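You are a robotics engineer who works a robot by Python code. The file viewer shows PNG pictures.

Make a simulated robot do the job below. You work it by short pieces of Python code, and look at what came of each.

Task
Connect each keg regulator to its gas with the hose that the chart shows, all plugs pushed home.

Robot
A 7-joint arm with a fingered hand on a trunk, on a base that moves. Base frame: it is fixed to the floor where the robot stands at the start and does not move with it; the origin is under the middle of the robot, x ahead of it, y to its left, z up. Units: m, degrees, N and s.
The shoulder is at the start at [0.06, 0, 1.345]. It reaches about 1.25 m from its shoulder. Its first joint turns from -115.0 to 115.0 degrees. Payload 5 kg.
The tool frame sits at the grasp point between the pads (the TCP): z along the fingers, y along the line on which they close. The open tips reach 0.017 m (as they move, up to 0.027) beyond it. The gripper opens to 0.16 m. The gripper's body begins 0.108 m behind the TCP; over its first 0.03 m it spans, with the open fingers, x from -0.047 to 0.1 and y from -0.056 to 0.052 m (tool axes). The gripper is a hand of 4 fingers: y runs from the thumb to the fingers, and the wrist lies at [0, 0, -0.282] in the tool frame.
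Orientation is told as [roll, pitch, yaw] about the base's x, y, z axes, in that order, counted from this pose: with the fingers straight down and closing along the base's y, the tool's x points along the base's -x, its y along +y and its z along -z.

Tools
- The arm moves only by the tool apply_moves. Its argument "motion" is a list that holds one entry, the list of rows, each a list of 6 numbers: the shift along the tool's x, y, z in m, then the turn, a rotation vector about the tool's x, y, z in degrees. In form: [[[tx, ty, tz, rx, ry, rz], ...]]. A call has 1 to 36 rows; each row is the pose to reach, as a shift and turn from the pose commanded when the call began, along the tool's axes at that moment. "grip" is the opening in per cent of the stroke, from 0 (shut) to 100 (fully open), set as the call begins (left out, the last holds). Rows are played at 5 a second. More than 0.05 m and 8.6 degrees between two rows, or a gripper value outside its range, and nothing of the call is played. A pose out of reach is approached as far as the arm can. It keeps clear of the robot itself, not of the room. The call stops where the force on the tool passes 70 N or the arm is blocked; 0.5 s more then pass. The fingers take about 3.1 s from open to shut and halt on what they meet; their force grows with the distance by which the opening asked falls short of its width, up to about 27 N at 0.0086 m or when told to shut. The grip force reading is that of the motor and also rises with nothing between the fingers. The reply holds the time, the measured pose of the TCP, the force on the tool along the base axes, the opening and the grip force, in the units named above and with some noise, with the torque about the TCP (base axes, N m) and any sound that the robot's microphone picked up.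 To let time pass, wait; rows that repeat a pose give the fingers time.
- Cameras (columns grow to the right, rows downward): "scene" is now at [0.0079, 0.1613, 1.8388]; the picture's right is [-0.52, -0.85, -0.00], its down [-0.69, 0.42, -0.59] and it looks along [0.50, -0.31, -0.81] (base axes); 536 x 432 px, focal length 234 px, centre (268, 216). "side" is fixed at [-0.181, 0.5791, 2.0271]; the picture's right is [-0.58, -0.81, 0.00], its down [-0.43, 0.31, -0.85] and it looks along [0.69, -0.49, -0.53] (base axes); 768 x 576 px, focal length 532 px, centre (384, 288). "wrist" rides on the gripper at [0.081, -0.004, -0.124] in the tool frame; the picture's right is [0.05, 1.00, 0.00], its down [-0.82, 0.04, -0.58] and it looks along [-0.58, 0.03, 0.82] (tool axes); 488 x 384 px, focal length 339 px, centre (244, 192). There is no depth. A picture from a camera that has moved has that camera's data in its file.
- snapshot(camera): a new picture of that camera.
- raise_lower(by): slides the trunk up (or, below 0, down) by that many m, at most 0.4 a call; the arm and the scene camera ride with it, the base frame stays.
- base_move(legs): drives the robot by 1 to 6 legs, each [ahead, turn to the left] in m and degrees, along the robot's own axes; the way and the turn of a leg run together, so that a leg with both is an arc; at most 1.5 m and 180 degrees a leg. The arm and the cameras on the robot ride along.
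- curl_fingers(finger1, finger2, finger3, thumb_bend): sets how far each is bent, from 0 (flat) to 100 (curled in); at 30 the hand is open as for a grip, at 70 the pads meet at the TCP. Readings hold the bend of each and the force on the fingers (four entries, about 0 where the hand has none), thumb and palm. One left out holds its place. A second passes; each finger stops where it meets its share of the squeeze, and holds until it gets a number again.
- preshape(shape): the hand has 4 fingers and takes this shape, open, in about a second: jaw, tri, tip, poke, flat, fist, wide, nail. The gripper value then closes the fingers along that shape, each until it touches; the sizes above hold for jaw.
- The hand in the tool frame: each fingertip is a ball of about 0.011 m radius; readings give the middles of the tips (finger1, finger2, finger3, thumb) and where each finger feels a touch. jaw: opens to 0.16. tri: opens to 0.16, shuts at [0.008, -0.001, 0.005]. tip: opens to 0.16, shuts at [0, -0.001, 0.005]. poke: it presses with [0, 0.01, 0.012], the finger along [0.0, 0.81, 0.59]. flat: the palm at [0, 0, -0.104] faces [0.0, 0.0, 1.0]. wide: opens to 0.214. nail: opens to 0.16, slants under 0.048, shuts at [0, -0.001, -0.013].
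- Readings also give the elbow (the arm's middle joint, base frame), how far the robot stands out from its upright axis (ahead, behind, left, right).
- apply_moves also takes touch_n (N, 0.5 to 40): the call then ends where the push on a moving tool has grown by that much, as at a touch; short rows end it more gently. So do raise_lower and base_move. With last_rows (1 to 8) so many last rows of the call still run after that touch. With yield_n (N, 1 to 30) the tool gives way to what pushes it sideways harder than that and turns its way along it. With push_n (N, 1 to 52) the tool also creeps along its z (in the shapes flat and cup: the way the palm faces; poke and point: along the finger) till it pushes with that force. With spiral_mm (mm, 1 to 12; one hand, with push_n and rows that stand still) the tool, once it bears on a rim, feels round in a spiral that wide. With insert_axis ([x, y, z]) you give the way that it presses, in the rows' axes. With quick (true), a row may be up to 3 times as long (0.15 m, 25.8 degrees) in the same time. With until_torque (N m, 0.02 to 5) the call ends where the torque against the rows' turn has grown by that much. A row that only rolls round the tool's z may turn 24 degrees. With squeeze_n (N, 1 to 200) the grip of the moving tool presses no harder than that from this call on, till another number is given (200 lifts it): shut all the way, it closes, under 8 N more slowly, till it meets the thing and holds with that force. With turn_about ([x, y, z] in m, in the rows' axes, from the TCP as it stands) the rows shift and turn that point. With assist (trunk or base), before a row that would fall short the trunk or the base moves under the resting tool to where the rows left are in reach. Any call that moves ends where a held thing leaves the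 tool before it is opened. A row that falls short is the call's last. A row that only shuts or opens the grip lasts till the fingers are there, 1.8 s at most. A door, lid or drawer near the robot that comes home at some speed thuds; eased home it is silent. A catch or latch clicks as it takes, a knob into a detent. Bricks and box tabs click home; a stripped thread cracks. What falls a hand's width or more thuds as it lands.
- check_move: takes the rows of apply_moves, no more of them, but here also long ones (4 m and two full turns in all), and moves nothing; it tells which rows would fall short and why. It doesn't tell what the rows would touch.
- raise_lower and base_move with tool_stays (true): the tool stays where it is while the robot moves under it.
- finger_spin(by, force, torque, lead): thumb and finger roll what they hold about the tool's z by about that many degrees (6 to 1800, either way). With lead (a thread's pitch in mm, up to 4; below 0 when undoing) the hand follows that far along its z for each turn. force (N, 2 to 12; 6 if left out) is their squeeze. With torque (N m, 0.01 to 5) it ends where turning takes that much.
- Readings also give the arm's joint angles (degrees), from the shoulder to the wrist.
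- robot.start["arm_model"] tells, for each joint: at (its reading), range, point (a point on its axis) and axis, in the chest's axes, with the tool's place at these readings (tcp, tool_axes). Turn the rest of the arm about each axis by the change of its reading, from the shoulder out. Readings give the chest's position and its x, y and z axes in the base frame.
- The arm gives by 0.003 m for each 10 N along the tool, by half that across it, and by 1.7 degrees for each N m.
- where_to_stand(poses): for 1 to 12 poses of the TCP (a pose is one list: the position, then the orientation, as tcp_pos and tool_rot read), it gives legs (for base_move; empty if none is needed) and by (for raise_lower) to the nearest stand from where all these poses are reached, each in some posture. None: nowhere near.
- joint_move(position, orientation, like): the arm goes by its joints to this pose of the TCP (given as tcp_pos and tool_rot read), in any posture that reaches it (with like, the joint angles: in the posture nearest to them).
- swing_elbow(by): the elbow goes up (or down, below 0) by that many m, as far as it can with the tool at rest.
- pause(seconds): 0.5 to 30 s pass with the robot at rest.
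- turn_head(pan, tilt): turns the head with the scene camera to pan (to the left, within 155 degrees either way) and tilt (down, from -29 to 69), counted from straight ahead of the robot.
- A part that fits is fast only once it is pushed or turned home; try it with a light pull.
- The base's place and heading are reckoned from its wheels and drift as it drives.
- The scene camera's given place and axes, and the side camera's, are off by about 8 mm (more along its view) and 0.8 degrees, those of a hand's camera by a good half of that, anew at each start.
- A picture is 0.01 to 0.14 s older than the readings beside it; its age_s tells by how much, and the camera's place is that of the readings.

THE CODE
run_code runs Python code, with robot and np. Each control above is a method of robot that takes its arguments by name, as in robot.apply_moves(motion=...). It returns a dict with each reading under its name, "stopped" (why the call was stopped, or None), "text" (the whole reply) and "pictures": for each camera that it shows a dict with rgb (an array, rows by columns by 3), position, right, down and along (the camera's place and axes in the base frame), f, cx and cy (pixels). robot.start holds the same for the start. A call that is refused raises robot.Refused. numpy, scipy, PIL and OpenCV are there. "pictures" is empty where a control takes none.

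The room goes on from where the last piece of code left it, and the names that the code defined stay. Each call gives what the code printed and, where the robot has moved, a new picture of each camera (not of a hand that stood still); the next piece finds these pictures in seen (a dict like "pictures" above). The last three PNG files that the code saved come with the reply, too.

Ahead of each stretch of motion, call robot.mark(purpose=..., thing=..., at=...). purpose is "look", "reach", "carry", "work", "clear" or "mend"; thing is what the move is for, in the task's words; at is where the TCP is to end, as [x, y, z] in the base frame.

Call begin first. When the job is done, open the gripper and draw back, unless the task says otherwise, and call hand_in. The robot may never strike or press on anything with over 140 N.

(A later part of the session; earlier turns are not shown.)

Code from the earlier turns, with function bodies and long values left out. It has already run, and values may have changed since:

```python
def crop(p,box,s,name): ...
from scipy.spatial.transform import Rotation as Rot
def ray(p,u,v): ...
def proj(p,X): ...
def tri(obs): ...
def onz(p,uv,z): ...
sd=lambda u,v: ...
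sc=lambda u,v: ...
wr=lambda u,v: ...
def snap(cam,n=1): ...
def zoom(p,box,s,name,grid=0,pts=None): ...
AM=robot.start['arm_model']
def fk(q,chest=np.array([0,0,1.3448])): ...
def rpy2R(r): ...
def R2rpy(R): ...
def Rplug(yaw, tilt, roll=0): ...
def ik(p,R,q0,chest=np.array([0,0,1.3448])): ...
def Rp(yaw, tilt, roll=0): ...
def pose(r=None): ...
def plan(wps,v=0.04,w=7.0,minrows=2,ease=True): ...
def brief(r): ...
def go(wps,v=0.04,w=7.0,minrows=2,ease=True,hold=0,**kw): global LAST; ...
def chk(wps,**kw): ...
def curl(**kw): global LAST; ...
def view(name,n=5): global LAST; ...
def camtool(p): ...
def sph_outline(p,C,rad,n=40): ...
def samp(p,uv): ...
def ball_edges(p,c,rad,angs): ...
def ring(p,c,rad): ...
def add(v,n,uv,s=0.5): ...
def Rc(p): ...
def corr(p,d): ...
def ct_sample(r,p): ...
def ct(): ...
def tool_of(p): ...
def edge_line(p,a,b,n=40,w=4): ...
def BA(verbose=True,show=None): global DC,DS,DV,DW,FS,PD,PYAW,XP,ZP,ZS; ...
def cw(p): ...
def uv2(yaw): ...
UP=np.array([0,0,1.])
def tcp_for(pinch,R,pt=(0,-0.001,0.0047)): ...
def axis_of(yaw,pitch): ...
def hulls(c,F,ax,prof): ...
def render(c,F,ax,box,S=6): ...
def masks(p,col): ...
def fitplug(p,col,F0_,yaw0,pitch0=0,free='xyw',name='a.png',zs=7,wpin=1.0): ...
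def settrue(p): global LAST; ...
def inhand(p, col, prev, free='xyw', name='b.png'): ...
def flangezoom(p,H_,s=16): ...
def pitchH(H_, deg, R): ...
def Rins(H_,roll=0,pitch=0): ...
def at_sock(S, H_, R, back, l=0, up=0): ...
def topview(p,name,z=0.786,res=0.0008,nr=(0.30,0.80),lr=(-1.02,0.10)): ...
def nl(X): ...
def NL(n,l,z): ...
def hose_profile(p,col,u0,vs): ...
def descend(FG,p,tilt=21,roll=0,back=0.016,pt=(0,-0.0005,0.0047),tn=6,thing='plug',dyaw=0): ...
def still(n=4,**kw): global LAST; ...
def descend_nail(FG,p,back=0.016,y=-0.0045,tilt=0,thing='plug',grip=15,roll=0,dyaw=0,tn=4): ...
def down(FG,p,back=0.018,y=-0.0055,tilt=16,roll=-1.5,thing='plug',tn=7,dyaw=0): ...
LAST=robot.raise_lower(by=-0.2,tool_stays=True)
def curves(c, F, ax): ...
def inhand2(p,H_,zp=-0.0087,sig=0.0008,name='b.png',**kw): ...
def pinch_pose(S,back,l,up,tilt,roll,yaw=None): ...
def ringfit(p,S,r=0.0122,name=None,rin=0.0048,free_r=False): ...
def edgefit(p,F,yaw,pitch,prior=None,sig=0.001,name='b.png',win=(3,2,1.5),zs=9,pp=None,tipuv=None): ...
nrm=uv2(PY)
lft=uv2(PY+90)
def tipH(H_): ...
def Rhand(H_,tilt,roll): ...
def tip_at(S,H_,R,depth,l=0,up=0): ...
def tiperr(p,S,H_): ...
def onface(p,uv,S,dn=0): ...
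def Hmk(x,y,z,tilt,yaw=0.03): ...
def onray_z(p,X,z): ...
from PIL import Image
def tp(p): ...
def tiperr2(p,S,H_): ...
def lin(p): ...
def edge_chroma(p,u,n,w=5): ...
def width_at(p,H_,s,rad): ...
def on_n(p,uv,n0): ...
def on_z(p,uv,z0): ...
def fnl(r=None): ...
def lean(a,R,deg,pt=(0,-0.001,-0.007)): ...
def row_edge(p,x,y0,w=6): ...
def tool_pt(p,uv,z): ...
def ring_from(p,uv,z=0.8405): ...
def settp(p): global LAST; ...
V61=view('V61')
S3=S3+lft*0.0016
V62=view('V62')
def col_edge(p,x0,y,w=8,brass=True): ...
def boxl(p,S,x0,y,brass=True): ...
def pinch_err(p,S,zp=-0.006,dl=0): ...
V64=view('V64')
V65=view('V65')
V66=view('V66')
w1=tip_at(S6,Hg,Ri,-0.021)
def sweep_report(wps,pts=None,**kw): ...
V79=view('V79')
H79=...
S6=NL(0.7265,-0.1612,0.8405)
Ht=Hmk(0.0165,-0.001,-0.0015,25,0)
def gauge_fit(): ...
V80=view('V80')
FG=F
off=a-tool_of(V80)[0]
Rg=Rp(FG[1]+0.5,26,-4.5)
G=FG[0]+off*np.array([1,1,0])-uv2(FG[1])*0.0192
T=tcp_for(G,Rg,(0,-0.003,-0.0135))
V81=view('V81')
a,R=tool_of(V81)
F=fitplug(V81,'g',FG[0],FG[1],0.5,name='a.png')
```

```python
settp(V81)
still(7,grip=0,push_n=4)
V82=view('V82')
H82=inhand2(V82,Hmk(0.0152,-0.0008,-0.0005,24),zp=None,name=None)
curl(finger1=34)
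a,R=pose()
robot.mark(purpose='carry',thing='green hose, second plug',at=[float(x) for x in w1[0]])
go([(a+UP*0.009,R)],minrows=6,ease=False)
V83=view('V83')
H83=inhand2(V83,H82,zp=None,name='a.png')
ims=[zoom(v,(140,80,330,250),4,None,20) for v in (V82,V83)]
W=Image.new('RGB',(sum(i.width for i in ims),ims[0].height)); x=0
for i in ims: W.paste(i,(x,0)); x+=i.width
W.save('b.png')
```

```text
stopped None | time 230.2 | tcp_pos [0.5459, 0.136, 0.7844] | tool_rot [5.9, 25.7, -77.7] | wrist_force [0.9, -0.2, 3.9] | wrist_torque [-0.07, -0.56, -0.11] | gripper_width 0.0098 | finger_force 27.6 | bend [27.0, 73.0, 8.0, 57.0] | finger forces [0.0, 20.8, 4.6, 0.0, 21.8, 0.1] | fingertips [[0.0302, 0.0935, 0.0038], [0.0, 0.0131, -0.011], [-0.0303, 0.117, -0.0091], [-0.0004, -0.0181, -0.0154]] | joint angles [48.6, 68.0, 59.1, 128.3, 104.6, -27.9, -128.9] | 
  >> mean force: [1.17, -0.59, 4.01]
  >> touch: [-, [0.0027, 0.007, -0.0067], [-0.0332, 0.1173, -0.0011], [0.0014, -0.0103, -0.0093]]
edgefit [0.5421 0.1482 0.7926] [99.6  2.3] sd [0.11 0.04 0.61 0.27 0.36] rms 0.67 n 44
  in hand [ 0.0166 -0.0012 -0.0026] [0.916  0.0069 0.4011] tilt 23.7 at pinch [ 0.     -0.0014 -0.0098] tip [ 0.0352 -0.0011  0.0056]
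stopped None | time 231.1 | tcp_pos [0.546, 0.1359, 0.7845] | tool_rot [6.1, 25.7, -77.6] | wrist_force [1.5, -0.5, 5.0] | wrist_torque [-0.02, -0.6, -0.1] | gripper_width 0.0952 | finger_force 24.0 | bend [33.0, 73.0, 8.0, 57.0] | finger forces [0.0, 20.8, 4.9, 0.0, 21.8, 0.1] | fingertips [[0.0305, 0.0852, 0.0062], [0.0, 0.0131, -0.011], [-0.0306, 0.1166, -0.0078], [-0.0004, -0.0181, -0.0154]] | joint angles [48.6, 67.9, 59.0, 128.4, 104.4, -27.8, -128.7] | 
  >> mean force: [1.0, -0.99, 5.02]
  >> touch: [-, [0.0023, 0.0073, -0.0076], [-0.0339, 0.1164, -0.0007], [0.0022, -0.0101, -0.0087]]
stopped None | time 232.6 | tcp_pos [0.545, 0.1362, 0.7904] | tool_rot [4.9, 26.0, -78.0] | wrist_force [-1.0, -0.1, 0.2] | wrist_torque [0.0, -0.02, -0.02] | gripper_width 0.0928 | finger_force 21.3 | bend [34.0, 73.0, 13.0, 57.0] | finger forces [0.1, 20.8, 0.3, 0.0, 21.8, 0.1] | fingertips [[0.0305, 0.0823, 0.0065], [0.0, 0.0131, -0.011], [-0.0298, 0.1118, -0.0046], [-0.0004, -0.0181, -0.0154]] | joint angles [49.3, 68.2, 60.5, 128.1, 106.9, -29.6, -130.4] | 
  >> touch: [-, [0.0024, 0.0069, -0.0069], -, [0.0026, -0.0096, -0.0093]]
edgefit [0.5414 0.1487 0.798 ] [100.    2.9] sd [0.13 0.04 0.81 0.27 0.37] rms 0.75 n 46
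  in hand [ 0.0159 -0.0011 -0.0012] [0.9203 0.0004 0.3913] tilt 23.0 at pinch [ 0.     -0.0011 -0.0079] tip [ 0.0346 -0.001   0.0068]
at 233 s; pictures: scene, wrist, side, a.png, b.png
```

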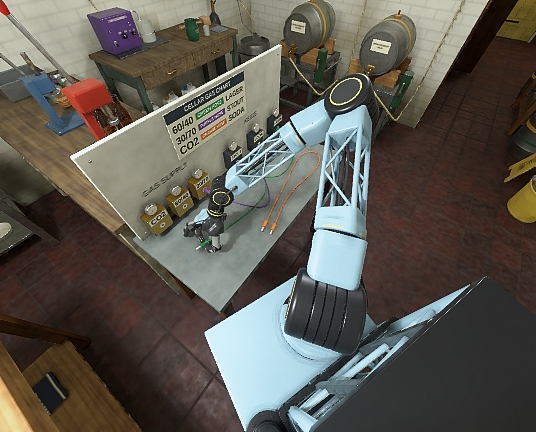

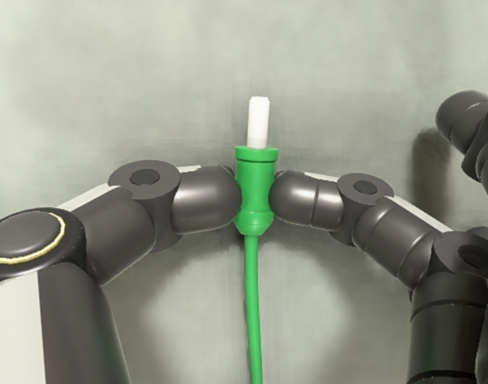

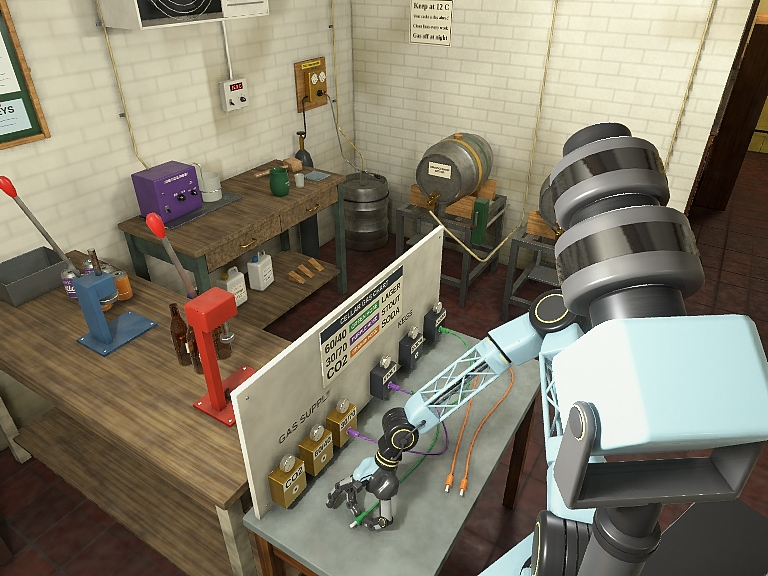

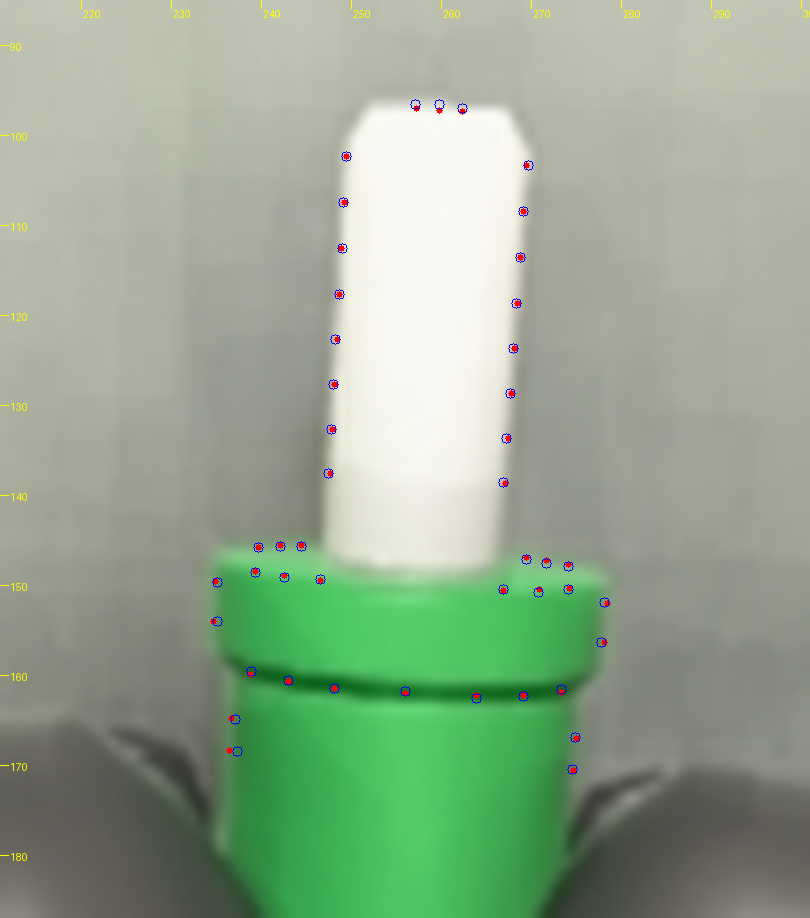

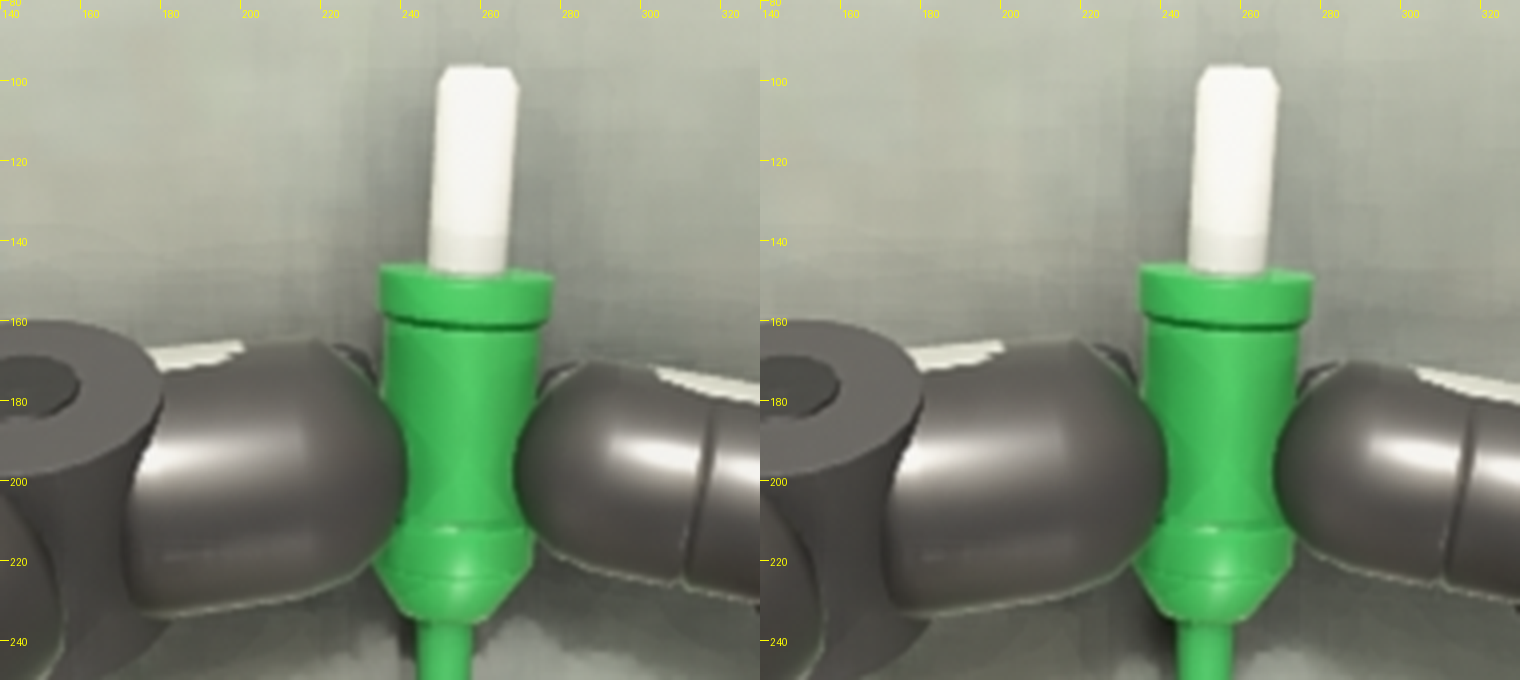

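```python
Hg=Hmk(0.016,-0.0011,-0.0013,24.2,0.0)
a,R=settp(V83)
Ri=Rhand(Hg,25,-40)
w1=tip_at(S6,Hg,Ri,-0.019)
wps=[(a+UP*0.016,R),(NL(0.575,-0.112,0.828),Rp(78,25.5,-12)),(NL(0.62,-0.153,0.838),Rp(40,25,-28)),w1]
PTS=np.array([[0.0305,0.0823,0.0065],[-0.03,0.112,-0.005],[0,-0.09,-0.062],[0.1,-0.004,-0.133]])
sweep_report(wps,PTS,v=0.014,w=4.2); chk(wps,v=0.014,w=4.2)
```

```text
[642 -74 810] [ 658 -139  796] [458 -91 845] [546 -50 958]
[642 -74 819] [ 658 -139  806] [458 -91 854] [546 -50 968]
[643 -80 827] [ 656 -146  814] [457 -85 859] [546 -50 974]
[645 -90 834] [ 654 -156  822] [459 -82 862] [548 -51 978]
[ 648 -101  840] [ 653 -168  829] [463 -81 864] [551 -54 982]
[ 652 -113  845] [ 652 -180  835] [468 -80 864] [555 -58 984]
[ 655 -124  849] [ 651 -192  840] [474 -79 864] [560 -61 986]
[ 658 -134  853] [ 649 -201  844] [479 -77 864] [564 -63 987]
[ 659 -143  856] [ 647 -210  849] [485 -74 863] [568 -63 987]
[ 661 -152  860] [ 644 -218  854] [491 -72 862] [573 -63 987]
[ 662 -161  863] [ 641 -226  858] [498 -69 861] [578 -64 987]
[ 662 -169  866] [ 637 -233  863] [505 -67 859] [583 -64 987]
[ 663 -177  870] [ 634 -239  867] [512 -66 857] [589 -64 986]
[ 664 -185  873] [ 631 -245  871] [521 -64 855] [596 -65 985]
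[ 665 -192  876] [ 628 -250  874] [530 -63 853] [603 -65 984]
[ 666 -199  878] [ 625 -254  878] [541 -62 851] [611 -66 983]
[ 668 -205  881] [ 624 -257  881] [552 -61 848] [620 -66 981]
[ 670 -210  883] [ 623 -260  884] [564 -60 845] [630 -66 980]
[ 674 -214  885] [ 624 -261  888] [578 -59 841] [642 -64 976]
[ 680 -218  888] [ 627 -261  892] [593 -59 836] [656 -63 972]
[ 687 -221  890] [ 632 -261  895] [609 -60 831] [672 -61 967]
[ 694 -224  891] [ 637 -260  898] [627 -61 826] [688 -60 963]
[ 701 -225  893] [ 642 -259  900] [641 -62 822] [701 -60 959]
[ 704 -226  893] [ 644 -258  901] [647 -62 820] [708 -60 957]
every row is in reach
fingertips at the last pose, as now bent (base frame): [[0.736, 0.062, 0.892], [0.682, 0.1, 0.852], [0.694, 0.01, 0.9], [0.671, 0.124, 0.833]]
at 233 s; pictures: scene, wrist, side
```

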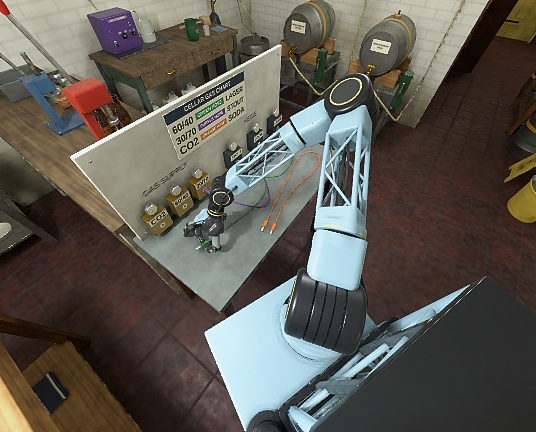

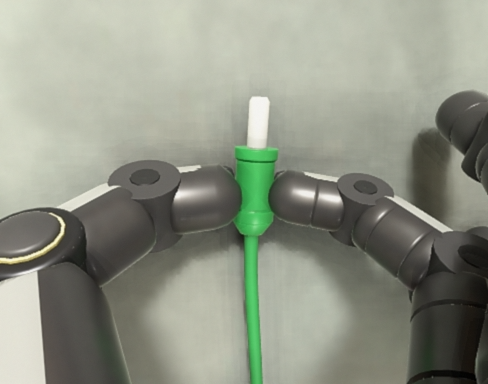

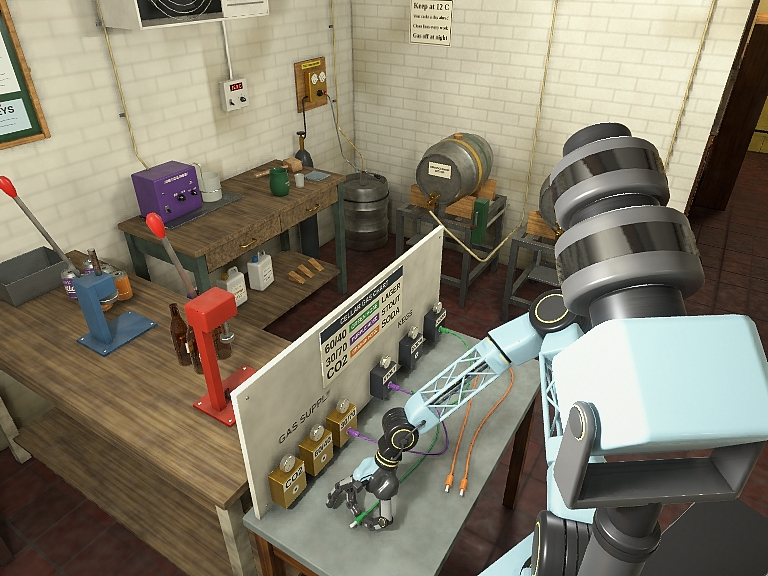

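```python
Ri=Rhand(Hg,25,-41); w1=tip_at(S6,Hg,Ri,-0.019); wps[-1]=w1
robot.mark(purpose='carry',thing='green hose, second plug',at=[float(x) for x in w1[0]])
go(wps,v=0.014,w=4.2)
V84=view('V84')
H84=inhand2(V84,H83,zp=-0.008,sig=0.0005,name='b.png')
zoom(V84,(0,0,488,384),2,'a.png',50)
```

```text
stopped None | time 237.8 | tcp_pos [0.6854, 0.1057, 0.834] | tool_rot [43.5, 18.6, -140.6] | wrist_force [-1.0, 0.8, 0.1] | wrist_torque [0.0, -0.01, 0.02] | gripper_width 0.0928 | finger_force 20.9 | bend [34.0, 73.0, 13.0, 57.0] | finger forces [0.0, 20.7, 0.1, 0.1, 21.2, 0.0] | fingertips [[0.0301, 0.0822, 0.0069], [0.0, 0.0131, -0.011], [-0.0298, 0.1118, -0.0046], [-0.0004, -0.0181, -0.0154]] | joint angles [26.2, 73.2, 62.4, 126.0, 53.4, -91.0, -15.8] | 
  >> touch: [-, [0.0017, 0.007, -0.0058], -, [0.0017, -0.0098, -0.0077]]
edgefit [0.6965 0.1162 0.8394] [25.   3.1] sd [0.12 0.33 0.35 0.34 0.36] rms 0.9 n 43
  in hand [ 0.0157 -0.0014 -0.0011] [0.9338 0.0015 0.3579] tilt 21.0 at pinch [ 0.     -0.0014 -0.0071] tip [ 0.0346 -0.0014  0.0062]
at 238 s; pictures: scene, wrist, side, b.png, a.png
```

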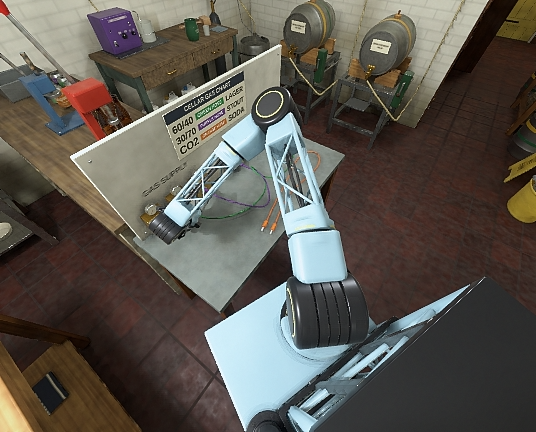

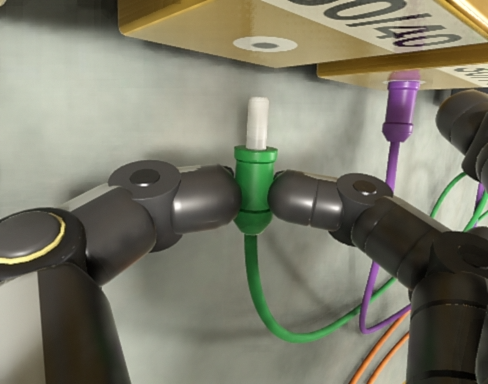

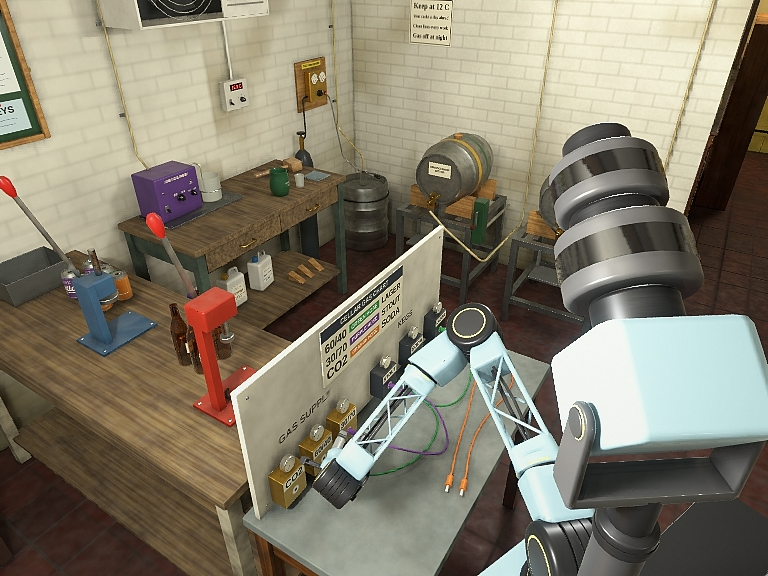

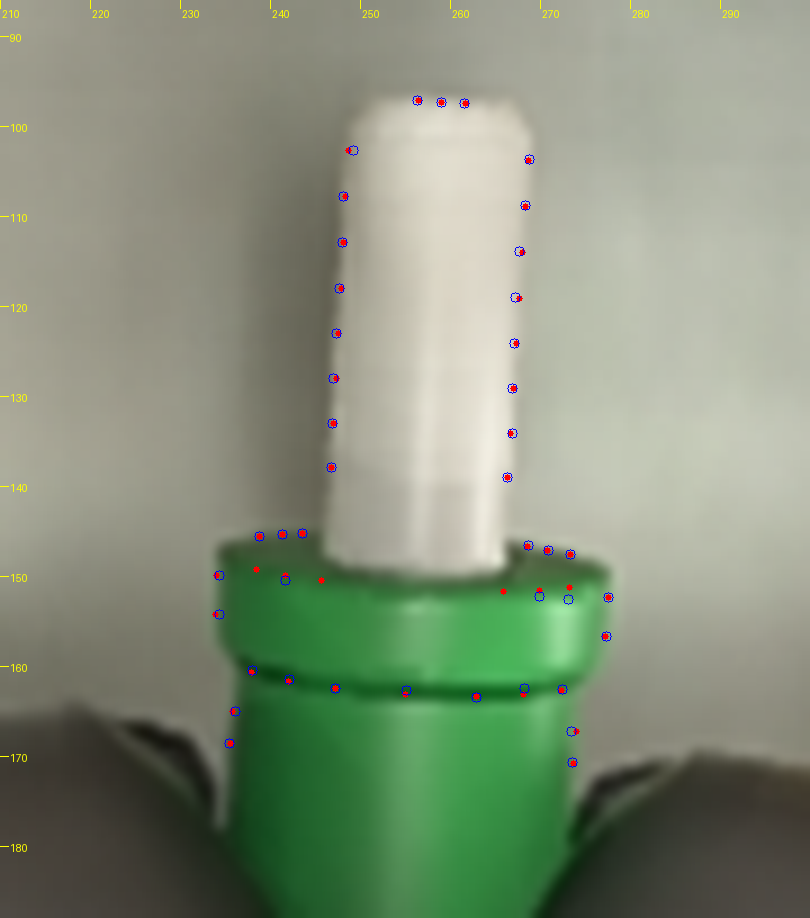

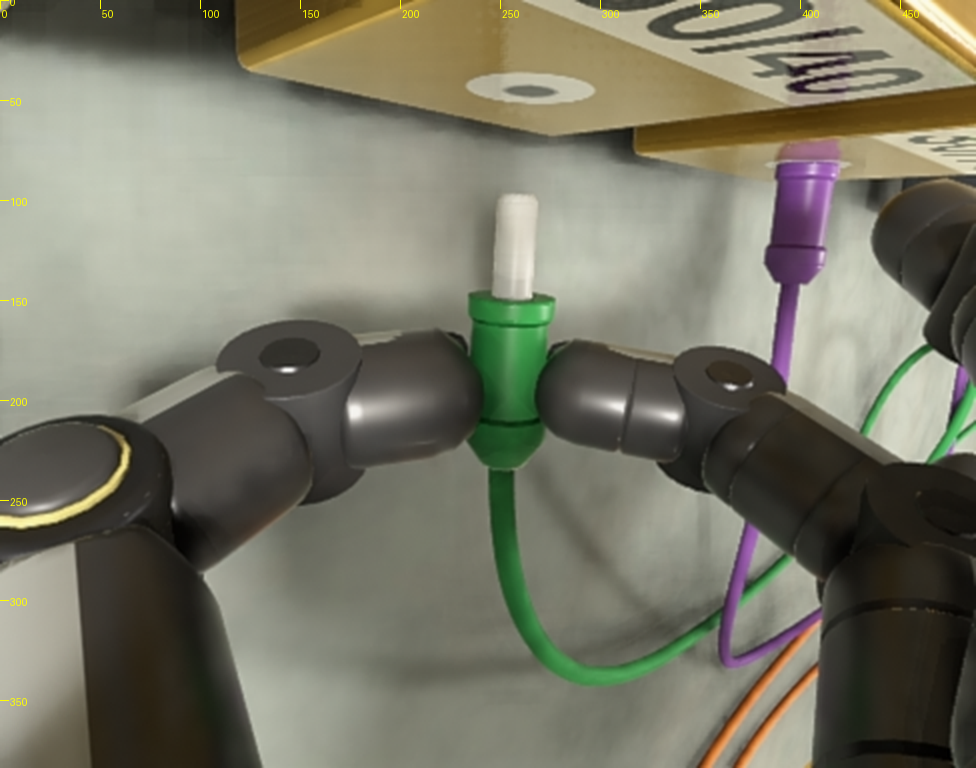

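```python
print([ (k,LAST[k]) for k in LAST if 'elbow' in k]); el=[LAST[k] for k in LAST if 'elbow' in k][0]; print(nl(np.array(el)))
S0=NL(*on_z(V84,(265.2,44.3),0.8405)); Sr=ringfit(V84,S0,0.0125); print(nl(S0),nl(Sr),nl(tool_of(V84)[0]),nl(V84['tcp']))
for zp in (-0.008,None):
    h=inhand2(V84,H84,zp=zp,sig=0.0005,name=None); tiperr(V84,Sr,h)
a,R=tool_of(V84); print('finger1',nl(a+R@np.array(LAST['fingertips'][0])-Sr),'cam',nl(a+R@np.array([0.1,-0.004,-0.133])-Sr))
```

```text
[('elbow', [0.5124, -0.182, 1.275])]
[ 0.4024 -0.3657  1.275 ]
ring [0.7337 0.1311 0.8408] n 36 rms 0.71
[ 0.7277 -0.1627  0.8405] [ 0.7274 -0.1624  0.8408] [ 0.6736 -0.1677  0.8345] [ 0.6731 -0.1672  0.834 ]
edgefit [0.6965 0.1162 0.8394] [25.1  3.1] sd [0.12 0.33 0.36 0.34 0.36] rms 0.93 n 43
  in hand [ 0.0156 -0.0014 -0.0011] [0.9339 0.0015 0.3574] tilt 20.9 at pinch [ 0.     -0.0014 -0.0071] tip [ 0.0346 -0.0014  0.0062]
tip n,l,z mm [-19.8   1.5  -0.3] axis yaw,pitch 2.3 3.1
edgefit [0.6966 0.1158 0.8389] [25.5  3.5] sd [0.14 0.41 0.45 0.36 0.38] rms 1.08 n 44
  in hand [ 0.0153 -0.0014 -0.0006] [ 0.9374 -0.0005  0.3483] tilt 20.4 at pinch [ 0.     -0.0014 -0.0063] tip [ 0.0344 -0.0014  0.0065]
tip n,l,z mm [-19.8   1.2  -0.7] axis yaw,pitch 2.8 3.5
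finger1 [-0.0238 -0.0635  0.0523] cam [-0.0189  0.1038  0.1145]
at 238 s; pictures: none, as the robot has not moved
```

```python
Hg=inhand2(V84,H84,zp=-0.0075,sig=0.0005,name=None)
a,R=settrue(V84)
Ri=Rot.from_rotvec(nrm*np.radians(-1.5)).as_matrix()@R
w2=tip_at(Sr,Hg,Ri,-0.004)
robot.mark(purpose='work',thing='green hose plug into 60/40',at=[float(x) for x in a+nrm*0.04])
go([w2],v=0.004,w=1,touch_n=3,ease=False); fnl()
V85=view('V85')
H85=inhand2(V85,Hg,zp=-0.0075,sig=0.0005,name='b.png')
tiperr(V85,Sr,H85); tiperr2(V85,Sr,H85)
zoom(V85,(200,40,488,200),4,'a.png',20)
```

```text
edgefit [0.6965 0.1162 0.8393] [25.2  3.2] sd [0.11 0.3  0.32 0.33 0.35] rms 0.94 n 44
  in hand [ 0.0156 -0.0014 -0.001 ] [0.9352 0.0007 0.3542] tilt 20.7 at pinch [ 0.     -0.0014 -0.0069] tip [ 0.0346 -0.0014  0.0062]
stopped None | time 239.0 | tcp_pos [0.7014, 0.1113, 0.8361] | tool_rot [45.2, 18.5, -140.0] | wrist_force [-0.2, -0.2, 0.2] | wrist_torque [-0.02, -0.01, 0.0] | gripper_width 0.0928 | finger_force 20.7 | bend [34.0, 73.0, 13.0, 57.0] | finger forces [0.0, 20.6, 0.1, 0.0, 21.2, 0.0] | fingertips [[0.0301, 0.0822, 0.0069], [0.0, 0.0131, -0.011], [-0.0298, 0.1118, -0.0046], [-0.0004, -0.0181, -0.0154]] | joint angles [24.6, 73.1, 61.5, 123.8, 53.1, -91.2, -16.6] | 
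  >> touch: [-, [0.0025, 0.0067, -0.0059], -, [0.0026, -0.0098, -0.008]]
F n,l,z [-0.3 -0.1  0.2]
edgefit [0.712  0.1227 0.8398] [25.6  3.2] sd [0.17 0.43 0.47 0.39 0.46] rms 1.12 n 42
  in hand [ 0.015  -0.0013 -0.0002] [ 0.9347 -0.0037  0.3554] tilt 20.8 at pinch [ 0.     -0.0012 -0.0059] tip [ 0.034  -0.0014  0.007 ]
tip n,l,z mm [-3.   1.6  0.1] axis yaw,pitch 2.9 3.2
tip n,l,z mm [-3.4  0.9  0.3] axis yaw,pitch 2.9 3.2
at 239 s; pictures: scene, wrist, side, b.png, a.png
```

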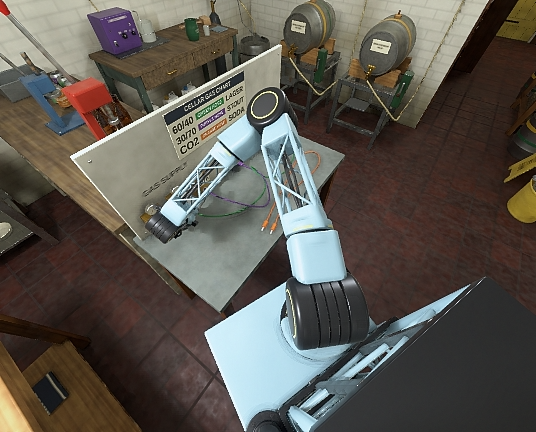

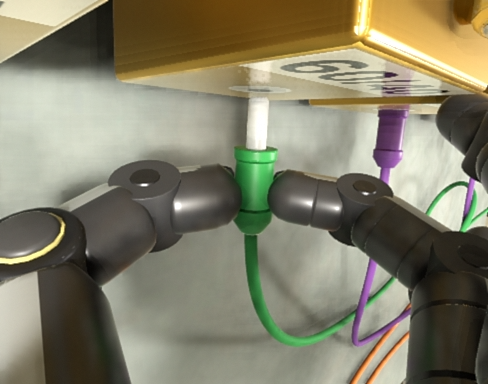

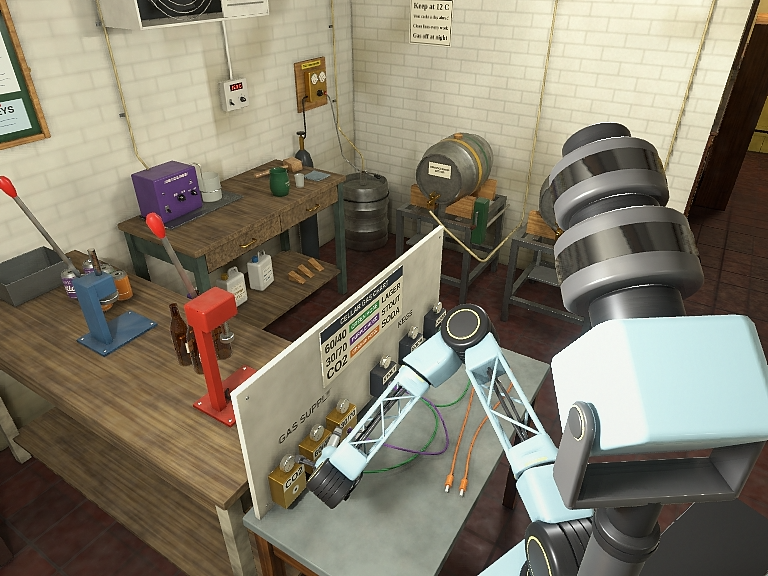

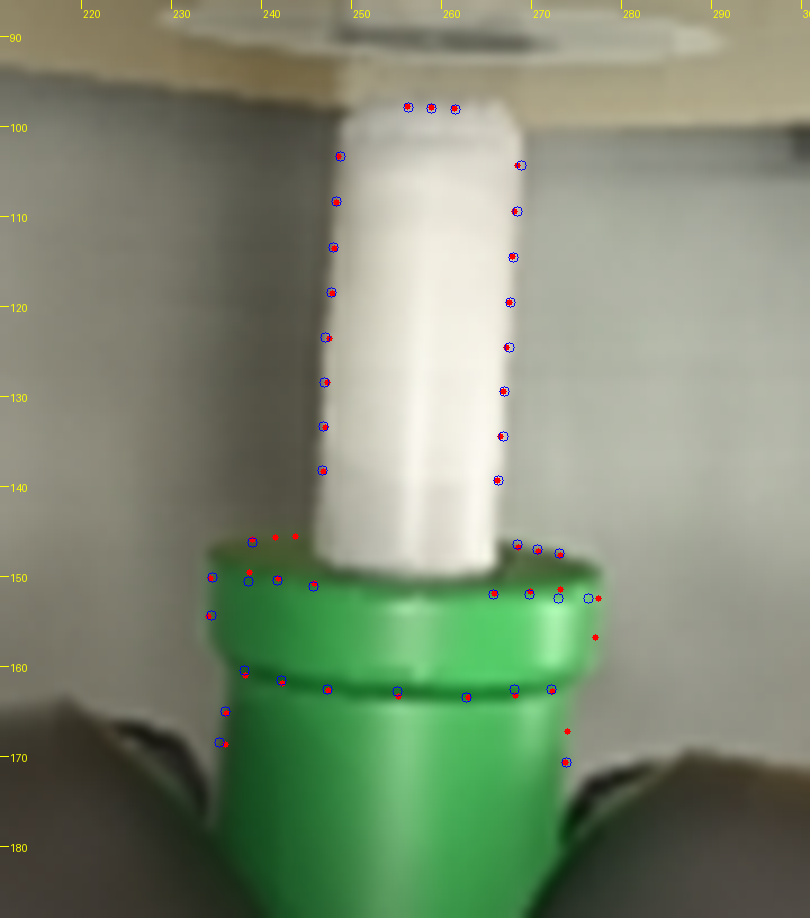

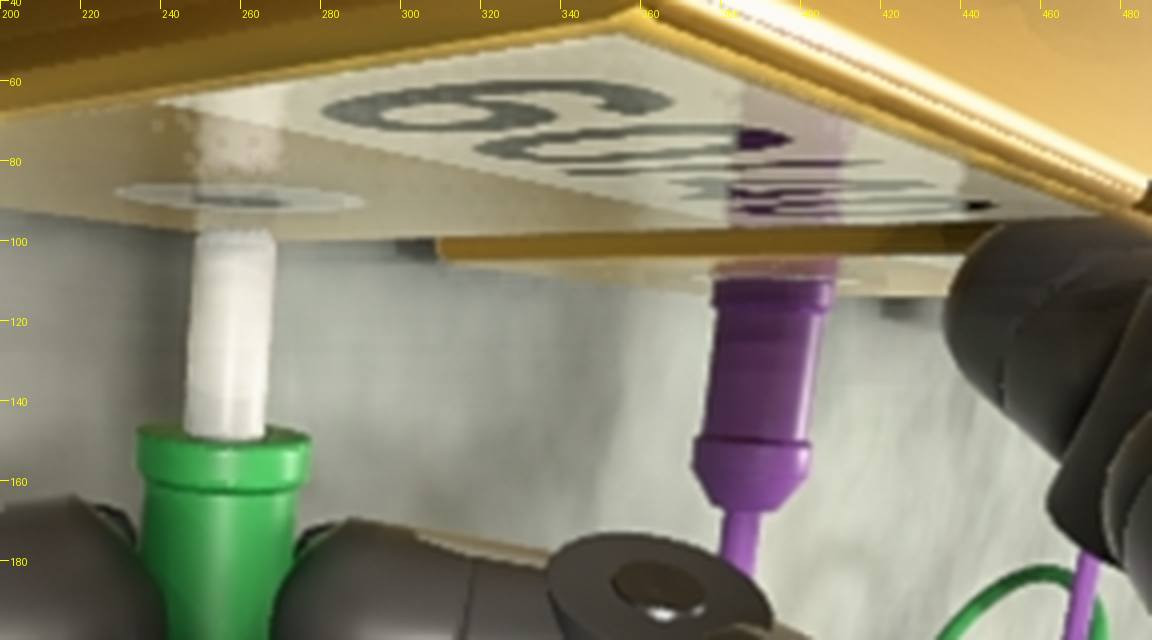

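```python
a,R=settp(V85)
UPP=lft*np.sin(np.radians(42.5))+UP*np.cos(np.radians(42.5))
c=-lft*0.0002
go([(a+c+nrm*0.006,R),(a+c+nrm*0.010+UPP*0.0012,R)],v=0.002,touch_n=4,ease=False); fnl()
V86=view('V86')
tiperr2(V86,Sr,H85); pinch_err(V86,Sr,-0.0066)
zoom(V86,(200,40,488,240),4,'a.png',20)
```

```text
stopped stopped in row 6: the force on the tool changed by as much as was asked; the commanded pose now lies on the row's line, as far along as the tool got | time 240.9 | tcp_pos [0.7079, 0.1129, 0.8358] | tool_rot [45.2, 18.6, -139.9] | wrist_force [-1.0, -0.2, 0.9] | wrist_torque [-0.04, -0.07, 0.01] | gripper_width 0.0928 | finger_force 21.6 | bend [34.0, 73.0, 13.0, 57.0] | finger forces [0.9, 21.2, 0.0, 0.0, 21.8, 0.0] | fingertips [[0.0305, 0.0825, 0.007], [0.0, 0.0131, -0.011], [-0.0298, 0.1118, -0.0046], [-0.0004, -0.0181, -0.0154]] | joint angles [24.3, 73.5, 61.8, 122.7, 53.0, -91.2, -17.3] | 
  >> touch: [[0.0257, 0.0899, 0.0162], [0.0029, 0.0073, -0.0062], -, [0.0019, -0.0097, -0.0092]]
  >> stopped in row 6: the force on the tool changed by as much as was asked; the commanded pose now lies on the row's line, as far along as the tool got
F n,l,z [-1.   0.2  0.9]
tip n,l,z mm [ 3.2 -0.2  0. ] axis yaw,pitch 2.8 3.4
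pinch n,l,z mm [-33.3  -1.6  -1.6]
at 241 s; pictures: scene, wrist, side, a.png
```

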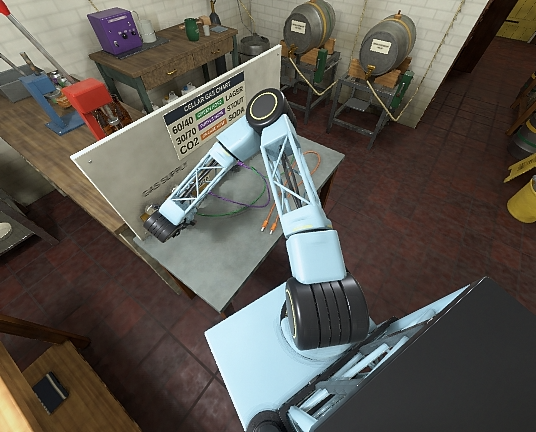

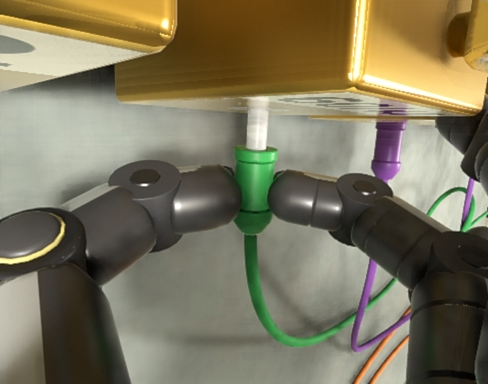

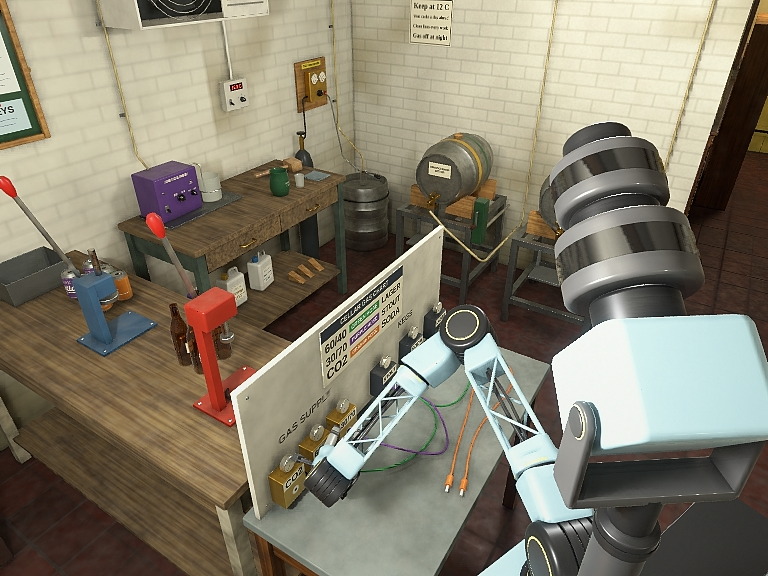

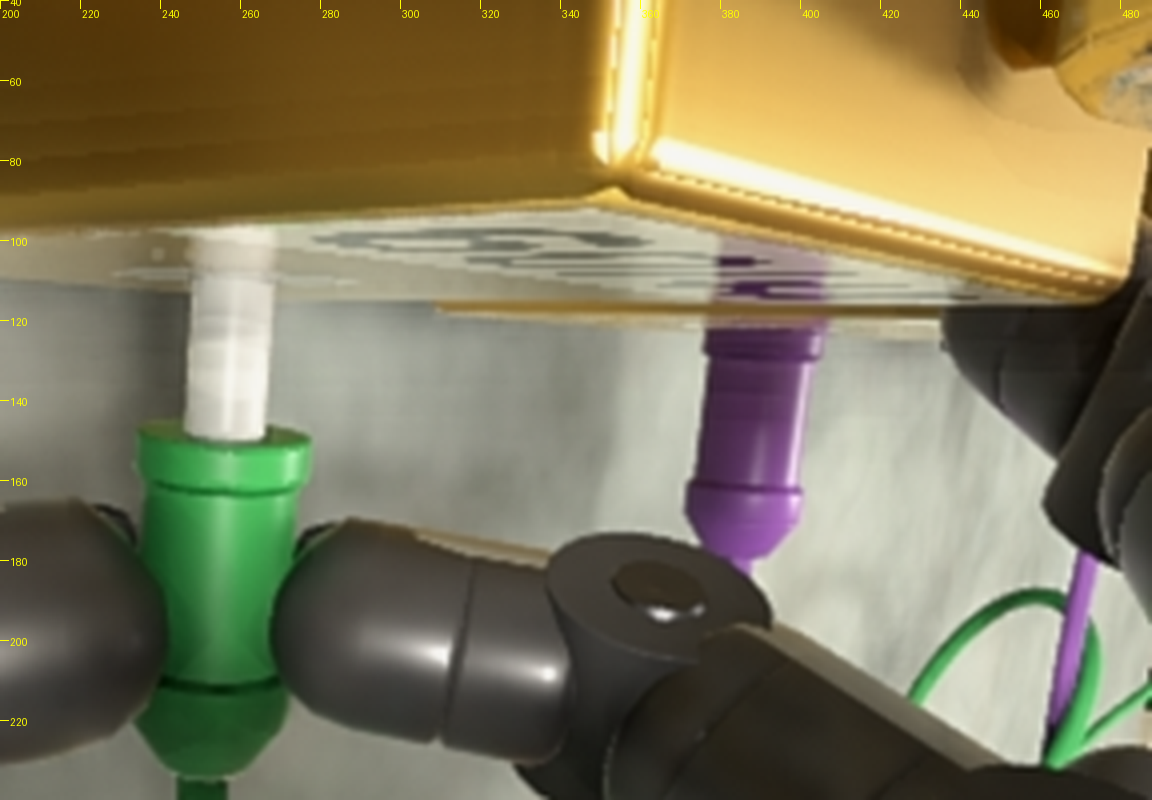

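```python
a,R=settp(V86); pv=(0,-0.0013,-0.0066)
a1,R1=lean(a,R,1,pv); a2,R2=lean(a,R,2.5,pv); a3,R3=lean(a,R,4.5,pv)
go([(a1+UPP*0.0016+nrm*0.0005,R1),(a2+UPP*0.003+nrm*0.004,R2),(a3+UPP*0.0032+nrm*0.0095,R3)],v=0.0016,w=1,touch_n=14,ease=False); fnl()
V87=view('V87')
pinch_err(V87,Sr,-0.0066)
a,R=tp(V87); print('cam',nl(a+R@np.array([0.1,-0.004,-0.133])-Sr))
zoom(V87,(200,40,488,240),4,'a.png',20)
```

```text
stopped None | time 243.0 | tcp_pos [0.7161, 0.1179, 0.8376] | tool_rot [46.3, 21.2, -136.7] | wrist_force [-5.8, -4.7, -1.6] | wrist_torque [-0.01, 0.02, -0.02] | gripper_width 0.0935 | finger_force 20.7 | bend [34.0, 73.0, 13.0, 57.0] | finger forces [0.2, 21.8, 0.0, 0.0, 20.9, 0.0] | fingertips [[0.0295, 0.0835, 0.0063], [0.0, 0.0131, -0.011], [-0.0298, 0.1118, -0.0046], [-0.0004, -0.0181, -0.0154]] | joint angles [24.7, 73.1, 60.8, 123.8, 48.8, -89.5, -16.6] | 
  >> touch: [-, [0.0023, 0.0065, -0.0058], -, [0.0012, -0.0099, -0.0077]]
F n,l,z [-7.2 -2.1 -1.6]
pinch n,l,z mm [-24.6  -0.4   0.5]
cam [0.001  0.1093 0.1157]
at 243 s; pictures: scene, wrist, side, a.png
```

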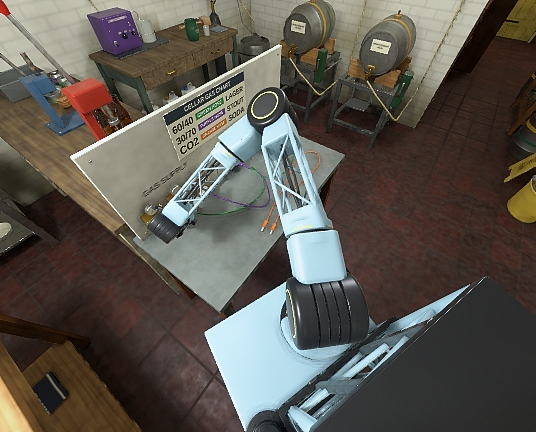

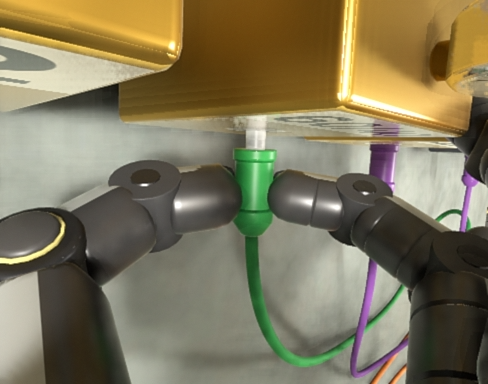

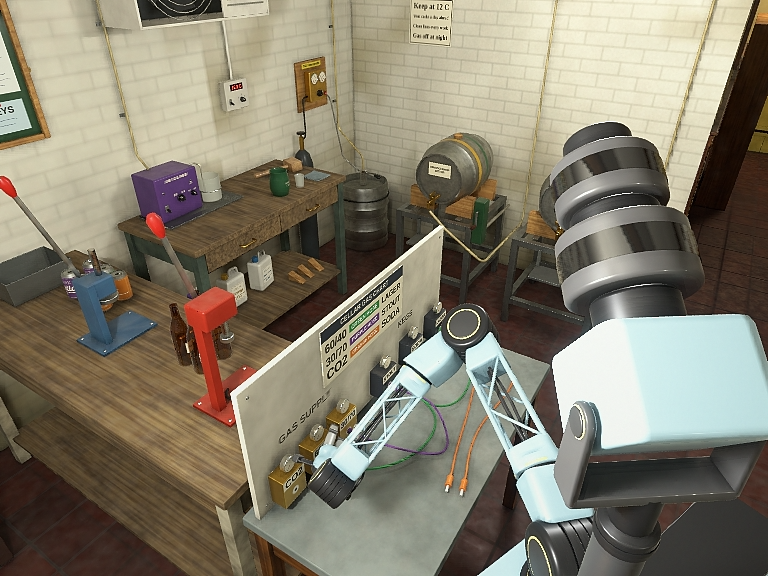

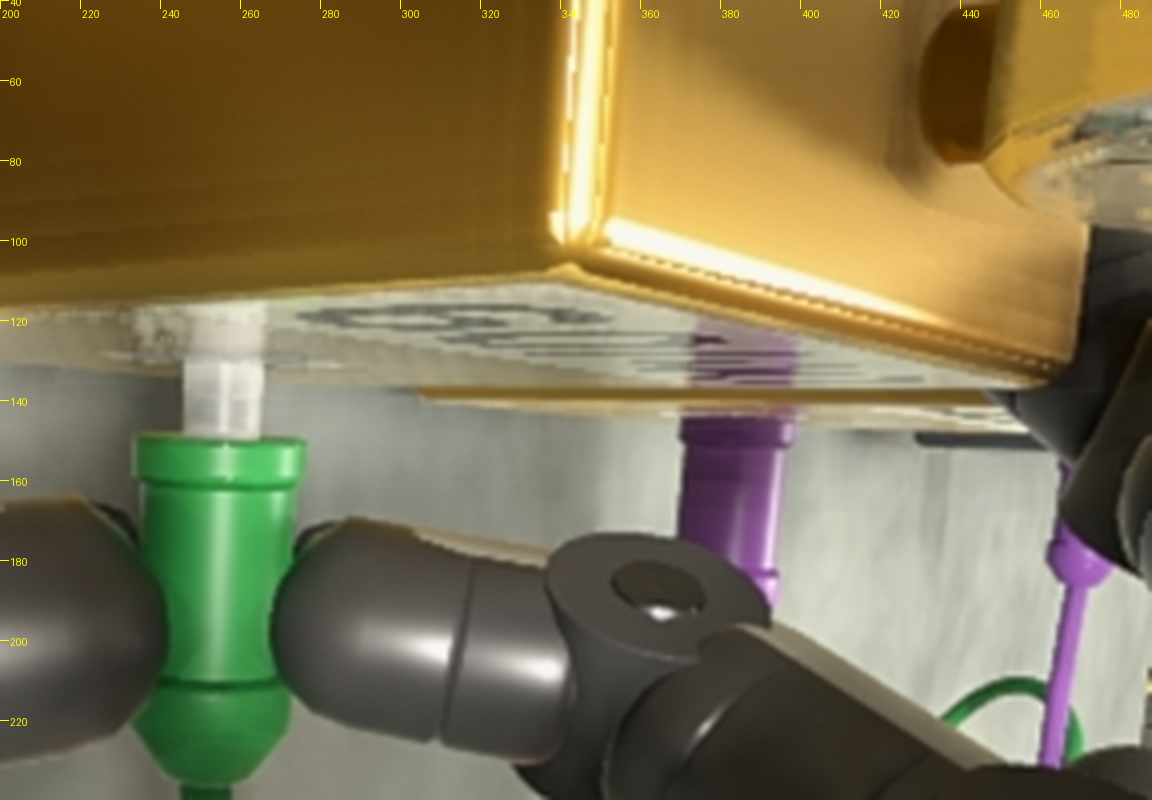

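```python
a,R=settp(V87)
a1,R1=lean(a,R,1.5,pv); c=-UPP*0.0003
go([(a1+c+nrm*0.003,R1),(a1+c+nrm*0.017,R1)],v=0.0022,w=1,touch_n=22,ease=False); fnl()
V88=view('V88')
pinch_err(V88,Sr,-0.0066)
a,R=tp(V88); print('cam',nl(a+R@np.array([0.1,-0.004,-0.133])-Sr))
zoom(V88,(200,80,488,280),4,'a.png',20)
```

```text
stopped None | time 245.0 | tcp_pos [0.7252, 0.1236, 0.8384] | tool_rot [46.6, 22.1, -135.6] | wrist_force [-22.9, -8.5, 1.8] | wrist_torque [0.1, -0.09, 0.0] | gripper_width 0.0932 | finger_force 27.6 | bend [34.0, 73.0, 13.0, 57.0] | finger forces [0.0, 28.1, 0.0, 0.0, 27.5, 0.0] | fingertips [[0.0295, 0.0835, 0.0063], [-0.0001, 0.0157, -0.011], [-0.0298, 0.1118, -0.0046], [-0.0004, -0.0181, -0.0154]] | joint angles [24.5, 73.0, 60.4, 122.9, 47.5, -88.2, -16.8] | 
  >> touch: [-, [0.0039, 0.0072, -0.0054], -, [0.0012, -0.0102, -0.006]]
  >> heard: snap
F n,l,z [-24.4   1.    1.8]
pinch n,l,z mm [-14.1   0.9   1.4]
cam [0.0074 0.1104 0.1177]
at 245 s; pictures: scene, wrist, side, a.png
```

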